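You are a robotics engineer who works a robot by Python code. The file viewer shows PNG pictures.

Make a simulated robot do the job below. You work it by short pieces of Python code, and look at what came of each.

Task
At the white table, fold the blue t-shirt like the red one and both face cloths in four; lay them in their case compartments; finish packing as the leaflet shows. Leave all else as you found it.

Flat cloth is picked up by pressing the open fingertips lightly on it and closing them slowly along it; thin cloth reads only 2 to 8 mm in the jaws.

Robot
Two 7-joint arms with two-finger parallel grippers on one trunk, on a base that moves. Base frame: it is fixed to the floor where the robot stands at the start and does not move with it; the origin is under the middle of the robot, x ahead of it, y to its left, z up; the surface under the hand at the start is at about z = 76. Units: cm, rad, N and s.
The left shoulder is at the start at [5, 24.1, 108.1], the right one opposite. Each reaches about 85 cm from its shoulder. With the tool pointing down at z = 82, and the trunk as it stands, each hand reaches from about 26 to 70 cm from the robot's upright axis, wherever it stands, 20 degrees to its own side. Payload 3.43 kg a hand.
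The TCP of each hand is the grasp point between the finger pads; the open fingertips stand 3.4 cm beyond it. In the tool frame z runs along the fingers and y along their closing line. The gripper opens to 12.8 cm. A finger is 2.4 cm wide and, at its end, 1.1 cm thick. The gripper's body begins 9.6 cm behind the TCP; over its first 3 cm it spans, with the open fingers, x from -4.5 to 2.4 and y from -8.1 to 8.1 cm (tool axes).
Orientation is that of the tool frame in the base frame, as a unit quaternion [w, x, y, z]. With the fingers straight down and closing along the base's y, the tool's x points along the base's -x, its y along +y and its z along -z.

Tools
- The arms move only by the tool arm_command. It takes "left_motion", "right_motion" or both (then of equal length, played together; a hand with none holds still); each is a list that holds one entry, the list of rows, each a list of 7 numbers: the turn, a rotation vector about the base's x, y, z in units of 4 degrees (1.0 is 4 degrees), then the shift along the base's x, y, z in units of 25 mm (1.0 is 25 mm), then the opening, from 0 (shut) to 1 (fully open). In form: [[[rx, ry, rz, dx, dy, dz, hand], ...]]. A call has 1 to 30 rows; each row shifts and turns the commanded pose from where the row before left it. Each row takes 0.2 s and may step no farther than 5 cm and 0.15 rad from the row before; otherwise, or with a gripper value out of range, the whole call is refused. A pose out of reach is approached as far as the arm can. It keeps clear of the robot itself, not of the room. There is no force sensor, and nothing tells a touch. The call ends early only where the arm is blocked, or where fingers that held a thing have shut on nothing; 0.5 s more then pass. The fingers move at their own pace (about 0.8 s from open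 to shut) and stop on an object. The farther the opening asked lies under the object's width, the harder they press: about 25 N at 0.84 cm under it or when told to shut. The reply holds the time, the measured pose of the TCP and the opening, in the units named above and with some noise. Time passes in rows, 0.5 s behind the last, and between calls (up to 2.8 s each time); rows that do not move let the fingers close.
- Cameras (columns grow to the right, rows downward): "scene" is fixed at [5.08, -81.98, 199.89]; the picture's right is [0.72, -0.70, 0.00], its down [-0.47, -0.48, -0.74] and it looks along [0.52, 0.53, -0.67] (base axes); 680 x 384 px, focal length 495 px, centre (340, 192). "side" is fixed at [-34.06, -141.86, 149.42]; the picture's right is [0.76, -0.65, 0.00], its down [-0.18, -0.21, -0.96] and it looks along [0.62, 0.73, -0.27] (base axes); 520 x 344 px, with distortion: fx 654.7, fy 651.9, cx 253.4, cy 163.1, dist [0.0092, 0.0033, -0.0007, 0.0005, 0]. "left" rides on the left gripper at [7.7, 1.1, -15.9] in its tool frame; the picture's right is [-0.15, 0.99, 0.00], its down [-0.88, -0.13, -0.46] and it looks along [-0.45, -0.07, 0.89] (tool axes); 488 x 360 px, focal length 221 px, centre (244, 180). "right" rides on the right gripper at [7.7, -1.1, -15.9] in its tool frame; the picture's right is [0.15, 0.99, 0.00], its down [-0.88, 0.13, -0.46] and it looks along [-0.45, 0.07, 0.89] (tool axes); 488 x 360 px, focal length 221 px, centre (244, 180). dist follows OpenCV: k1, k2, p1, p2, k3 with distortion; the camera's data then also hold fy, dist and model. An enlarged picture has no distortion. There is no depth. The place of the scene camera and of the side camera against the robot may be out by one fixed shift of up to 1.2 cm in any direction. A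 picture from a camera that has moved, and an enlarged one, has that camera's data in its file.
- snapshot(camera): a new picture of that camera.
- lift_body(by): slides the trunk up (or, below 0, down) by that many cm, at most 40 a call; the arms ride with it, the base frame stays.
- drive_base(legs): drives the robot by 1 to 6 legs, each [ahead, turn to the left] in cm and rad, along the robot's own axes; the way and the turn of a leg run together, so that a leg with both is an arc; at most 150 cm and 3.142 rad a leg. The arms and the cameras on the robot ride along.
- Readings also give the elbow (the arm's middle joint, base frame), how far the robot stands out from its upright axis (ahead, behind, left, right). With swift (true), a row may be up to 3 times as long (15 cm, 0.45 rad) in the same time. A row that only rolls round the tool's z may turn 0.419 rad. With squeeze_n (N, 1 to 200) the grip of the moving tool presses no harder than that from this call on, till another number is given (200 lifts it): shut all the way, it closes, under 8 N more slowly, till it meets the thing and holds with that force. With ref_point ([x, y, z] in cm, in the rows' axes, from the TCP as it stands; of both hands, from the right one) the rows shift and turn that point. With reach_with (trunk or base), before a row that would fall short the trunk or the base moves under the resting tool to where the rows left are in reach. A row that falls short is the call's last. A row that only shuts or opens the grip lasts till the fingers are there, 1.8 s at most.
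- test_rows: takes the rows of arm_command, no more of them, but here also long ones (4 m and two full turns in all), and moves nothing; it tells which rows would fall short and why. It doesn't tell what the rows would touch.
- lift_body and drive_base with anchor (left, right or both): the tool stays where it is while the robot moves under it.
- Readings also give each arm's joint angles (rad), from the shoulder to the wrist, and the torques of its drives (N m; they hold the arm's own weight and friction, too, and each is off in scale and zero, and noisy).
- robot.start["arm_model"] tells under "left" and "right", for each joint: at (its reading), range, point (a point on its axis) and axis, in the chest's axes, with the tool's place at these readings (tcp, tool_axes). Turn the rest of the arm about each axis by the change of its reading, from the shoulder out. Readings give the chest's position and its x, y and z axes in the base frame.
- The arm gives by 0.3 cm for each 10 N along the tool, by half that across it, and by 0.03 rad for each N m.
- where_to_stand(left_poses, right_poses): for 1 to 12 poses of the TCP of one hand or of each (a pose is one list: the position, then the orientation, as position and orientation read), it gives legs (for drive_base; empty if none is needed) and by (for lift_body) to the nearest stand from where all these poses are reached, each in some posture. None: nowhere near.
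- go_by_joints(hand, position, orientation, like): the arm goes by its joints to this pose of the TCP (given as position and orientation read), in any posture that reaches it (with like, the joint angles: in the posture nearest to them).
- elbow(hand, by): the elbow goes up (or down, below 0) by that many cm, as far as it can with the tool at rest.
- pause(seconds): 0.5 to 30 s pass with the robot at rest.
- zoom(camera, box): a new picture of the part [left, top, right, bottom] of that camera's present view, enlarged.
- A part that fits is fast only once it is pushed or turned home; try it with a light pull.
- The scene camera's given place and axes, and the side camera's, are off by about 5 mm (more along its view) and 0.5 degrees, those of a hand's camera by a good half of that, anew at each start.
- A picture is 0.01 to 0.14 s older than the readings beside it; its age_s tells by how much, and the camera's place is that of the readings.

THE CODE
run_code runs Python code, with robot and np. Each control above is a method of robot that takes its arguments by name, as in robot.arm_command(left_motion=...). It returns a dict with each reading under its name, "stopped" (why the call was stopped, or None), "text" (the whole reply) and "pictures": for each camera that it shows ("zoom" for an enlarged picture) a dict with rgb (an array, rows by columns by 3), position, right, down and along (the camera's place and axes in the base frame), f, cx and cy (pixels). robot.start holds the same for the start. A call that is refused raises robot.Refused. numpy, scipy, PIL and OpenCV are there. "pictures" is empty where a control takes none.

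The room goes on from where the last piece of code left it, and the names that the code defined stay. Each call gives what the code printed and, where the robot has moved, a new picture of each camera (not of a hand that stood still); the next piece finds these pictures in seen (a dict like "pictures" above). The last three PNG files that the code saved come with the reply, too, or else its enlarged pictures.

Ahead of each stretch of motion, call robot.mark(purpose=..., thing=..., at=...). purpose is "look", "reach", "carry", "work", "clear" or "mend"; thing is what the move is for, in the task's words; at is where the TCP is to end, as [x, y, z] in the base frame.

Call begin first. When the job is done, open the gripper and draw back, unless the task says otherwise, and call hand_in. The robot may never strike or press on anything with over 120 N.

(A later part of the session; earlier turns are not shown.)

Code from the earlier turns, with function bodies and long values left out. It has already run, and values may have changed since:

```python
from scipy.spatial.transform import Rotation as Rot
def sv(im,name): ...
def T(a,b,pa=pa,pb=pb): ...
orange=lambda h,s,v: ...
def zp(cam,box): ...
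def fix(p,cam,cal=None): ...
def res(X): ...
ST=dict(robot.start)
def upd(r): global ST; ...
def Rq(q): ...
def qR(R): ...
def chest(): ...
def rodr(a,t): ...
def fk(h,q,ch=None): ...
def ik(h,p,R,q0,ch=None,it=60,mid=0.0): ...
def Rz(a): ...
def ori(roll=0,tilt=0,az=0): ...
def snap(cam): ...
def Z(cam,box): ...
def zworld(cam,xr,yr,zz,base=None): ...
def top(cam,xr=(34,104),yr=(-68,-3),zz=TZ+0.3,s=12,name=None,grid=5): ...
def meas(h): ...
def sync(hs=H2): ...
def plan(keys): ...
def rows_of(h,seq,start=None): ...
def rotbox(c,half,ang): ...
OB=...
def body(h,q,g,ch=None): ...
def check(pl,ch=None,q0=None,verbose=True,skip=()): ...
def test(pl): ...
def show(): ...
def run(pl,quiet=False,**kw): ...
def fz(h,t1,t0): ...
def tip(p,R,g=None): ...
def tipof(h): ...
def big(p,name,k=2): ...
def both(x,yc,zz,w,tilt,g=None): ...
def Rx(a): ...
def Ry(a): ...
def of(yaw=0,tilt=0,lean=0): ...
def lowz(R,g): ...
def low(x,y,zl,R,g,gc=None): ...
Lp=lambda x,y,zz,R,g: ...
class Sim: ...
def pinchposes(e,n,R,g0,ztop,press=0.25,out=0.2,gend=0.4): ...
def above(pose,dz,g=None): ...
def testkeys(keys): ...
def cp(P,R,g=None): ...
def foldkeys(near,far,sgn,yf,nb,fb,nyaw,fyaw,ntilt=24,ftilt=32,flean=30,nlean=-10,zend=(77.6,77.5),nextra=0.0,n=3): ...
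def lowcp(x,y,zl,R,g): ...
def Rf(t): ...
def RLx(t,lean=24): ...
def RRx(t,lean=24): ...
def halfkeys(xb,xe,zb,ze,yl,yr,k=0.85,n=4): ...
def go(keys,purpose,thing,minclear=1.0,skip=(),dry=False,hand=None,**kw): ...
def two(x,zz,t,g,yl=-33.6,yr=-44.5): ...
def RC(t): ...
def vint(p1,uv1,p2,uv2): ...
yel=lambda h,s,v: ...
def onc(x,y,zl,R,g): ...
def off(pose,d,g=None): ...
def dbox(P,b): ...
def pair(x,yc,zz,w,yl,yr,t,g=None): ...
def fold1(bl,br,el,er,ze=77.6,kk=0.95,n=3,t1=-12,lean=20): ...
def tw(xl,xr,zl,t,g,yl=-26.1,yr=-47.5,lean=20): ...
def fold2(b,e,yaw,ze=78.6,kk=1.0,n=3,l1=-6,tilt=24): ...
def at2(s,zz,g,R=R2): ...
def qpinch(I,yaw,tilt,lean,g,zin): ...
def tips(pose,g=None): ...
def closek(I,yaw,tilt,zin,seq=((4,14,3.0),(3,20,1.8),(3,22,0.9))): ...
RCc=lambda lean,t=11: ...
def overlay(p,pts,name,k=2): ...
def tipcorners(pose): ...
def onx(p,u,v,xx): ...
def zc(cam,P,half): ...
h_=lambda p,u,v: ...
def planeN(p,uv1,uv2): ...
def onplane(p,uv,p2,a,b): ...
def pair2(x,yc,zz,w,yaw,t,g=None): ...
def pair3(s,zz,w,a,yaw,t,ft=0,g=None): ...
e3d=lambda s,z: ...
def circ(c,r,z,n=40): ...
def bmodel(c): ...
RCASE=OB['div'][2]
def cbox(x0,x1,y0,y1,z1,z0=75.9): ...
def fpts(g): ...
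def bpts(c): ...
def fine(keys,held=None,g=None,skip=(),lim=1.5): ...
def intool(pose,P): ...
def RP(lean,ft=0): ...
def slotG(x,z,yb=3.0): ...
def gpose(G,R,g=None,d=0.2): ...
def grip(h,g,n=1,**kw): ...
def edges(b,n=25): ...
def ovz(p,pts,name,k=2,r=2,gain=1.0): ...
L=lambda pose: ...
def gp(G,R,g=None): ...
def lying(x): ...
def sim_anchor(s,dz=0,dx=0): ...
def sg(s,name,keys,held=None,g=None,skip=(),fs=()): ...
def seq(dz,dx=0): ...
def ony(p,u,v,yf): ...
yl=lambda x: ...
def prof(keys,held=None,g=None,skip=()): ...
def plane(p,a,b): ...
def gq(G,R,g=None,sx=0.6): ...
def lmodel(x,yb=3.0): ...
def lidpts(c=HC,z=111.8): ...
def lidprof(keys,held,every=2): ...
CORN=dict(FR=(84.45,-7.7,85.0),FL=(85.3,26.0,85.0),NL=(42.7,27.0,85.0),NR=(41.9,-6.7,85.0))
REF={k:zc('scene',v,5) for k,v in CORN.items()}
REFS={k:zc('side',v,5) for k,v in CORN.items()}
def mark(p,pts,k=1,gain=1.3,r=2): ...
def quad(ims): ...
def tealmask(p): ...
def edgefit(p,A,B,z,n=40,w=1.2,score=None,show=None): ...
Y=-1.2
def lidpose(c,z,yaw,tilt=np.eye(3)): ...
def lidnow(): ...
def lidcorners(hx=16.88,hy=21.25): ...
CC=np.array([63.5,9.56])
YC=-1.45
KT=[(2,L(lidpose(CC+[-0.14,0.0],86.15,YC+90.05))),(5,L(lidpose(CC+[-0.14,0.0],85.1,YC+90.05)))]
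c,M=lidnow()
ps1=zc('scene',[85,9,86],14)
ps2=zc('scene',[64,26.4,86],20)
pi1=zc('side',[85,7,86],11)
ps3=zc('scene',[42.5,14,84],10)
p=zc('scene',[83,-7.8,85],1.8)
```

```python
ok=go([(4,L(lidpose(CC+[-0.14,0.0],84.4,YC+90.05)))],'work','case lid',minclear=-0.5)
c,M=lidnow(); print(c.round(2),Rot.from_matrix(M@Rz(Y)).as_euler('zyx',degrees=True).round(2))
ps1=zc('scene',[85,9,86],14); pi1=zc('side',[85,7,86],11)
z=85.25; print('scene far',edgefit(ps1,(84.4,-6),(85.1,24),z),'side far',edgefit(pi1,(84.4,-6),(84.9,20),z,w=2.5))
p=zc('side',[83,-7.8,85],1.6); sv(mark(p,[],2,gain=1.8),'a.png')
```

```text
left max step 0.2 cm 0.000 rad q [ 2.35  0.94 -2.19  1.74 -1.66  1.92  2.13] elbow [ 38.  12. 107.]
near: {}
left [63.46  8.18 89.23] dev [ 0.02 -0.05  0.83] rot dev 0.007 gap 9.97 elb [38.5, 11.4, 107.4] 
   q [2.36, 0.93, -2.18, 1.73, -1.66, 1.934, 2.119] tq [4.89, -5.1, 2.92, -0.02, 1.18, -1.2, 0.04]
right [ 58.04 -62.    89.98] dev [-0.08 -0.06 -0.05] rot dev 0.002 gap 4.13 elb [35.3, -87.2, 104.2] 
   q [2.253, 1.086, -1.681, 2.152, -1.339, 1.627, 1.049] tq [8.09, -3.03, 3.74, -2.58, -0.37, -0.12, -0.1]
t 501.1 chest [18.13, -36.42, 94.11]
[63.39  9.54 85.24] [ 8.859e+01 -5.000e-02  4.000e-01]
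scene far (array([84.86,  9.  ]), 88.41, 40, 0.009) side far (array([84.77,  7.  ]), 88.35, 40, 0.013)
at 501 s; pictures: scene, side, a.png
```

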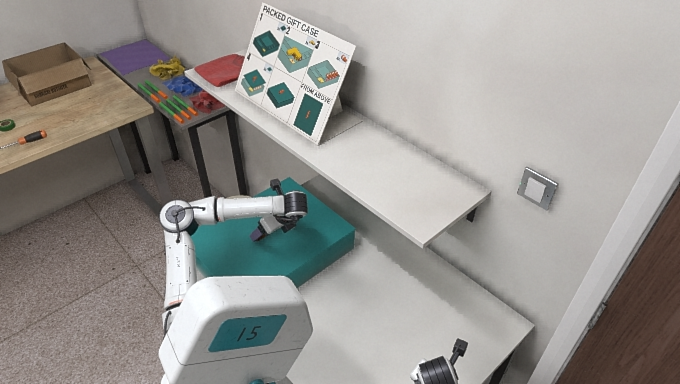

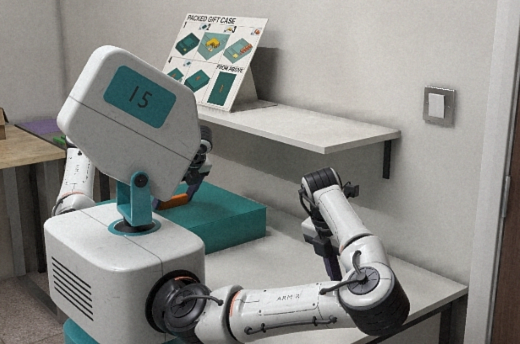

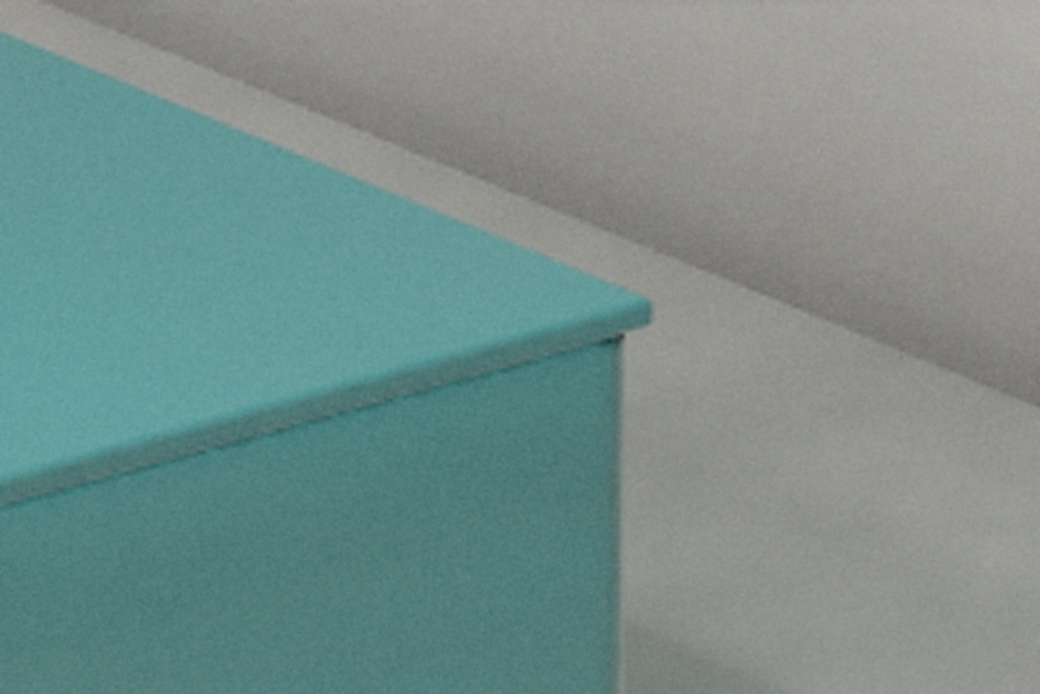

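```python
PN=lidpose(CC+[-0.12,-0.02],85.3,YC+90.05)
robot.mark(purpose='clear',thing='case lid',at=[round(float(v),1) for v in PN[0]])
ok=go([(2,L(PN))],'clear','case lid',minclear=-0.5)
grip('left',12.4,squeeze_n=200)
KU=[(4,{'left':(PN[0]+np.array([0,-1.0,5.0]),of(86,31),12.6),'right':(None,None,7)}),(9,{'left':(np.array([53,8,102.]),of(45,22),12.8),'right':(None,None,12.8)})]
if ST['left_finger_gap']>11.5: ok=go(KU,'clear','case lid',minclear=1.0,hand='left')
```

```text
left max step 0.5 cm 0.000 rad q [ 2.36  0.93 -2.18  1.73 -1.66  1.93  2.11] elbow [ 38.  11. 107.]
near: {}
left [63.41  8.14 89.23] dev [-0.05 -0.07 -0.07] rot dev 0.008 gap 9.97 elb [38.5, 11.4, 107.4] 
   q [2.365, 0.932, -2.178, 1.737, -1.66, 1.937, 2.119] tq [11.08, -5.89, 6.04, -2.8, -0.89, 0.31, -0.19]
right [ 58.11 -61.96  89.99] dev [-0.01 -0.02 -0.04] rot dev 0.000 gap 4.13 elb [35.3, -87.2, 104.1] 
   q [2.255, 1.086, -1.681, 2.15, -1.337, 1.628, 1.047] tq [8.81, -4.01, 3.68, -2.58, -0.4, -0.07, -0.09]
t 501.9 chest [18.21, -36.37, 94.07]
None gap 12.37
left max step 2.0 cm 0.081 rad q [ 2.87  1.18 -2.15  1.81 -1.38  1.99  1.26] elbow [ 28.  16. 107.]
right max step 0.0 cm 0.000 rad q [ 2.25  1.08 -1.68  2.15 -1.34  1.63  1.05] elbow [ 35. -87. 104.]
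near: {('left', 'IK'): (np.float64(1.7), 11)}
NOT RUN ['left hand would fall short: row 13 (row 13: joint 1, 6 at its end (1 is at the shoulder); short by 2.0 cm and 0.07 rad; another posture of the arm reaches the last pose; with reach_with the robot looks for a place from which the rows are in reach)']
at 503 s; pictures: scene, left, side
```

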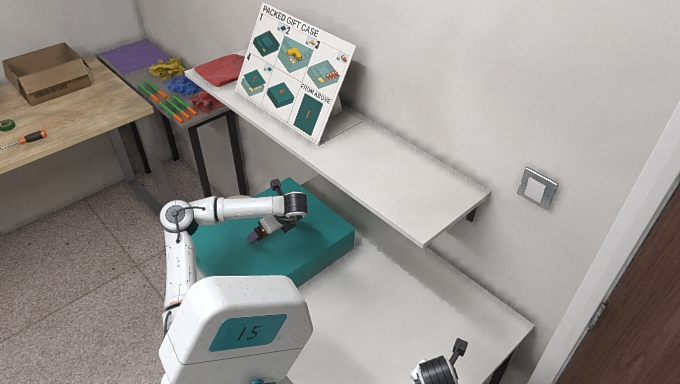

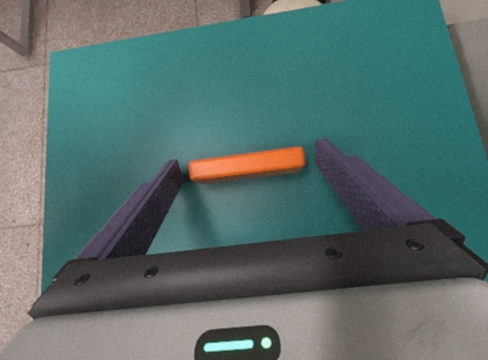

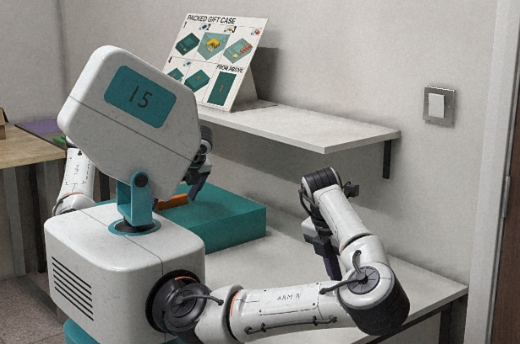

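```python
KU=[(4,{'left':(PN[0]+np.array([-0.2,-0.8,4.6]),of(84,34),12.7),'right':(None,None,7)}),(11,{'left':(np.array([54,8,103.]),of(25,50),12.8),'right':(None,None,12.8)})]
prof([(n,{'left':d['left']}) for n,d in KU])
ok=go(KU,'clear','case lid',minclear=1.0,hand='left')
```

```text
Traceback (most recent call last):
  File "code224", line 2, in <module>
    prof([(n,{'left':d['left']}) for n,d in KU])
    ~~~~^^^^^^^^^^^^^^^^^^^^^^^^^^^^^^^^^^^^^^^^
  File "code187", line 6, in prof
    d=np.minimum(dbox(B[:,:3],OB['shelf']),dbox(B[:,:3],OB['lid']))-B[:,3]; j=d.argmin()
                                                        ~~^^^^^^^
KeyError: 'lid'
at 503 s; pictures: none, as the robot has not moved
```

```python
OB['lid']=(np.array([63.4,9.54,85.05]),np.array([21.3,16.9,0.2]),RCASE)
OB['handle']=(np.array([63.4,9.54,86.8]),np.array([5.0,0.9,1.55]),RCASE)
prof([(n,{'left':d['left']}) for n,d in KU])
ok=go(KU,'clear','case lid',minclear=0.8,hand='left')
```

```text
0 [63.5  9.8 87.9] top 2.0 finger [(6.15, 'gun')] step 1.3 0.022 q2,4,6 [0.93 1.72 1.95] e0.0
1 [63.5  9.5 89.1] top 3.2 finger [(7.3, 'gun')] step 1.2 0.022 q2,4,6 [0.93 1.71 1.96] e0.0
2 [63.5  9.3 90.2] top 4.3 finger [(8.41, 'gun')] step 1.2 0.022 q2,4,6 [0.92 1.7  1.97] e0.0
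3 [63.4  9.2 91.2] top 5.4 finger [(9.45, 'gun')] step 1.0 0.022 q2,4,6 [0.92 1.69 1.98] e0.0
4 [63.5  9.2 92.3] top 6.3 finger [(10.44, 'gun')] step 1.0 0.097 q2,4,6 [0.95 1.75 1.97] e0.0
5 [63.4  9.2 93.3] top 7.2 finger [(11.46, 'gun')] step 1.0 0.097 q2,4,6 [0.99 1.8  1.96] e0.0
6 [63.1  9.2 94.3] top 8.1 finger [(12.48, 'gun')] step 1.1 0.097 q2,4,6 [1.03 1.86 1.95] e0.0
7 [62.7  9.2 95.2] top 9.0 finger [(13.49, 'gun')] step 1.1 0.097 q2,4,6 [1.08 1.92 1.94] e0.0
8 [62.1  9.2 96.2] top 9.9 finger [(14.5, 'gun')] step 1.2 0.097 q2,4,6 [1.13 1.98 1.93] e0.0
9 [61.4  9.2 97.1] top 10.8 finger [(15.49, 'gun')] step 1.2 0.097 q2,4,6 [1.19 2.04 1.93] e0.0
10 [60.6  9.1 97.9] top 11.7 finger [(16.0, 'wR')] step 1.3 0.097 q2,4,6 [1.25 2.09 1.92] e0.0
11 [59.7  9.1 98.8] top 12.5 finger [(16.29, 'wR')] step 1.4 0.097 q2,4,6 [1.31 2.13 1.92] e0.0
12 [58.6  9.1 99.5] top 13.3 finger [(16.61, 'wR')] step 1.4 0.097 q2,4,6 [1.38 2.17 1.92] e0.0
13 [ 57.5   9.  100.3] top 14.1 finger [(16.94, 'wR')] step 1.5 0.097 q2,4,6 [1.45 2.2  1.93] e0.0
14 [ 56.2   9.  100.9] top 14.1 upper [(17.26, 'wR')] step 1.5 0.097 q2,4,6 [1.51 2.22 1.94] e0.0
left max step 1.5 cm 0.097 rad q [ 2.93  1.51 -1.9   2.22 -1.69  1.94  0.95] elbow [25. 18. 98.]
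right max step 0.0 cm 0.000 rad q [ 2.25  1.08 -1.68  2.15 -1.34  1.63  1.05] elbow [ 35. -87. 104.]
near: {('left', 'lid'): (2.0, 0, 'finger'), ('left', 'handle'): (1.1, 0, 'finger')}
left [ 53.95   7.96 102.95] dev [-0.05 -0.04 -0.05] rot dev 0.011 gap 12.67 elb [25.5, 18.5, 97.1] 
   q [2.662, 1.525, -1.616, 2.236, -1.7, 1.944, 0.941] tq [3.93, -9.94, 3.28, -2.83, -0.78, -0.56, -0.07]
right [ 58.1  -61.96  90.  ] dev [-0.02 -0.02 -0.03] rot dev 0.000 gap 12.78 elb [35.3, -87.2, 104.2] 
   q [2.253, 1.087, -1.681, 2.154, -1.339, 1.627, 1.047] tq [8.58, -3.05, 3.6, -2.67, -0.37, -0.1, -0.09]
t 506.2 chest [18.2, -36.38, 94.17]
at 506 s; pictures: scene, right, left, side
```

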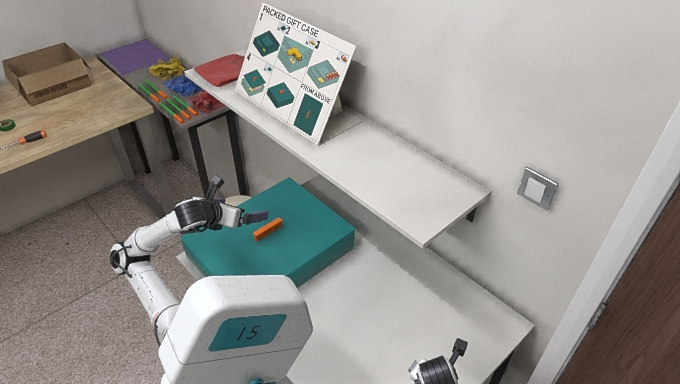

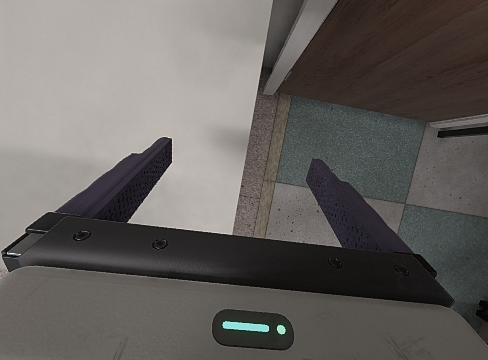

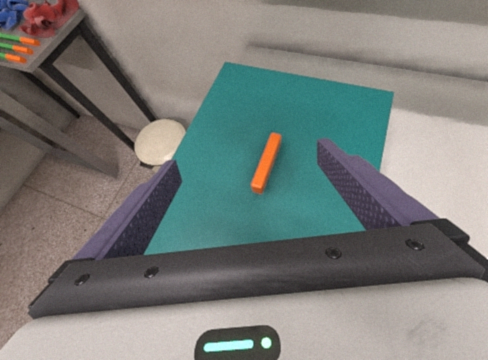

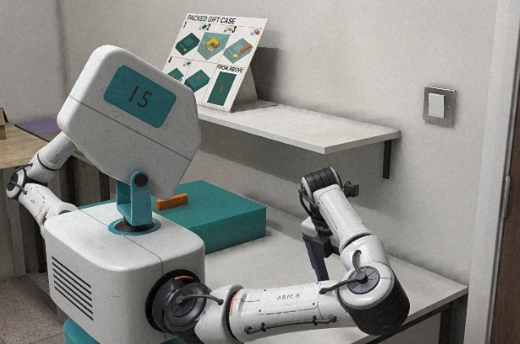

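```python
sv(quad([mark(zc('scene',c,4),[]) for c in [CORN['FL'],CORN['FR'],CORN['NL'],(63.4,9.5,86)]]),'a.png')
s0=robot.start['pictures']['scene']['rgb']; s1=snap('scene')['rgb']
sv(np.vstack([s0,s1]).astype(np.uint8),'b.png')
ps1=zc('scene',[85,9,86],14); ps2=zc('scene',[64,26.4,86],20); pi1=zc('side',[85,7,86],11); pi2=zc('side',[78,26,86],8)
z=85.22; print('scene far',edgefit(ps1,(84.4,-6),(85.1,24),z),'left',edgefit(ps2,(84,26),(66,26.4),z),'side far',edgefit(pi1,(84.4,-6),(84.9,20),z,w=2.5),'side left',edgefit(pi2,(84,26),(74,26.2),z,w=2.5))
```

```text
scene far (array([84.86,  9.  ]), 88.29, 40, 0.009) left (array([75. , 26.1]), 178.19, 40, 0.014) side far (array([84.8,  7. ]), 88.25, 40, 0.013) side left (array([80.02, 25.78]), -179.88, 30, 0.143)
at 506 s; pictures: a.png, b.png
```

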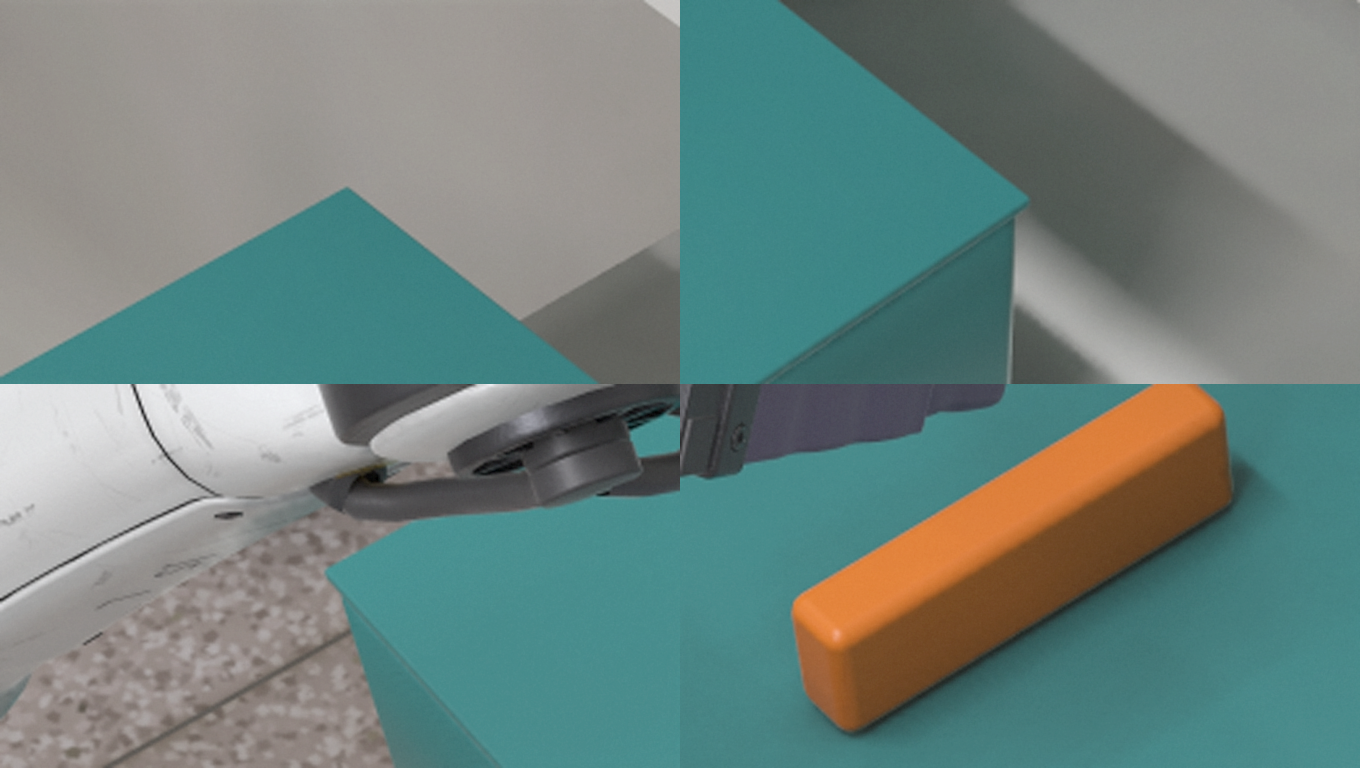

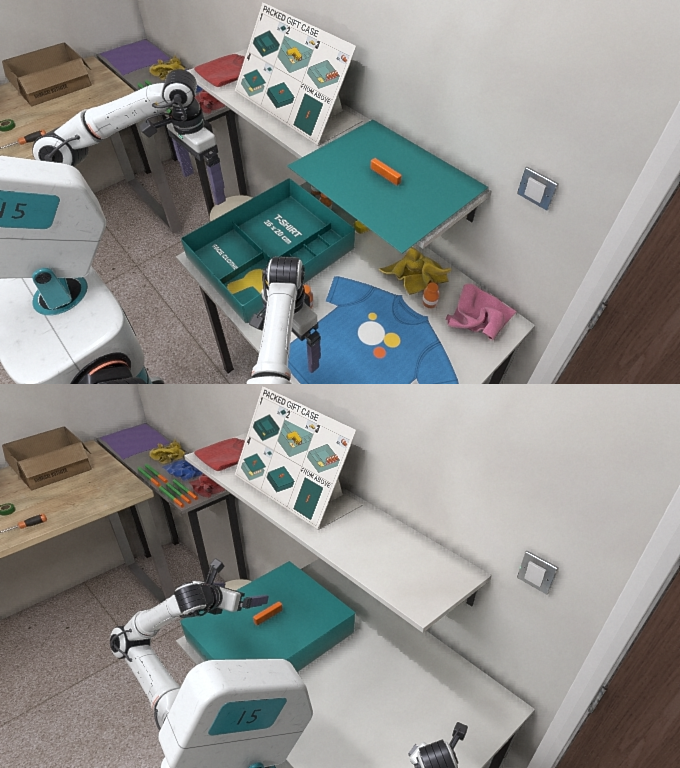

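Request:
hand_in()

```text
Handed in.
```

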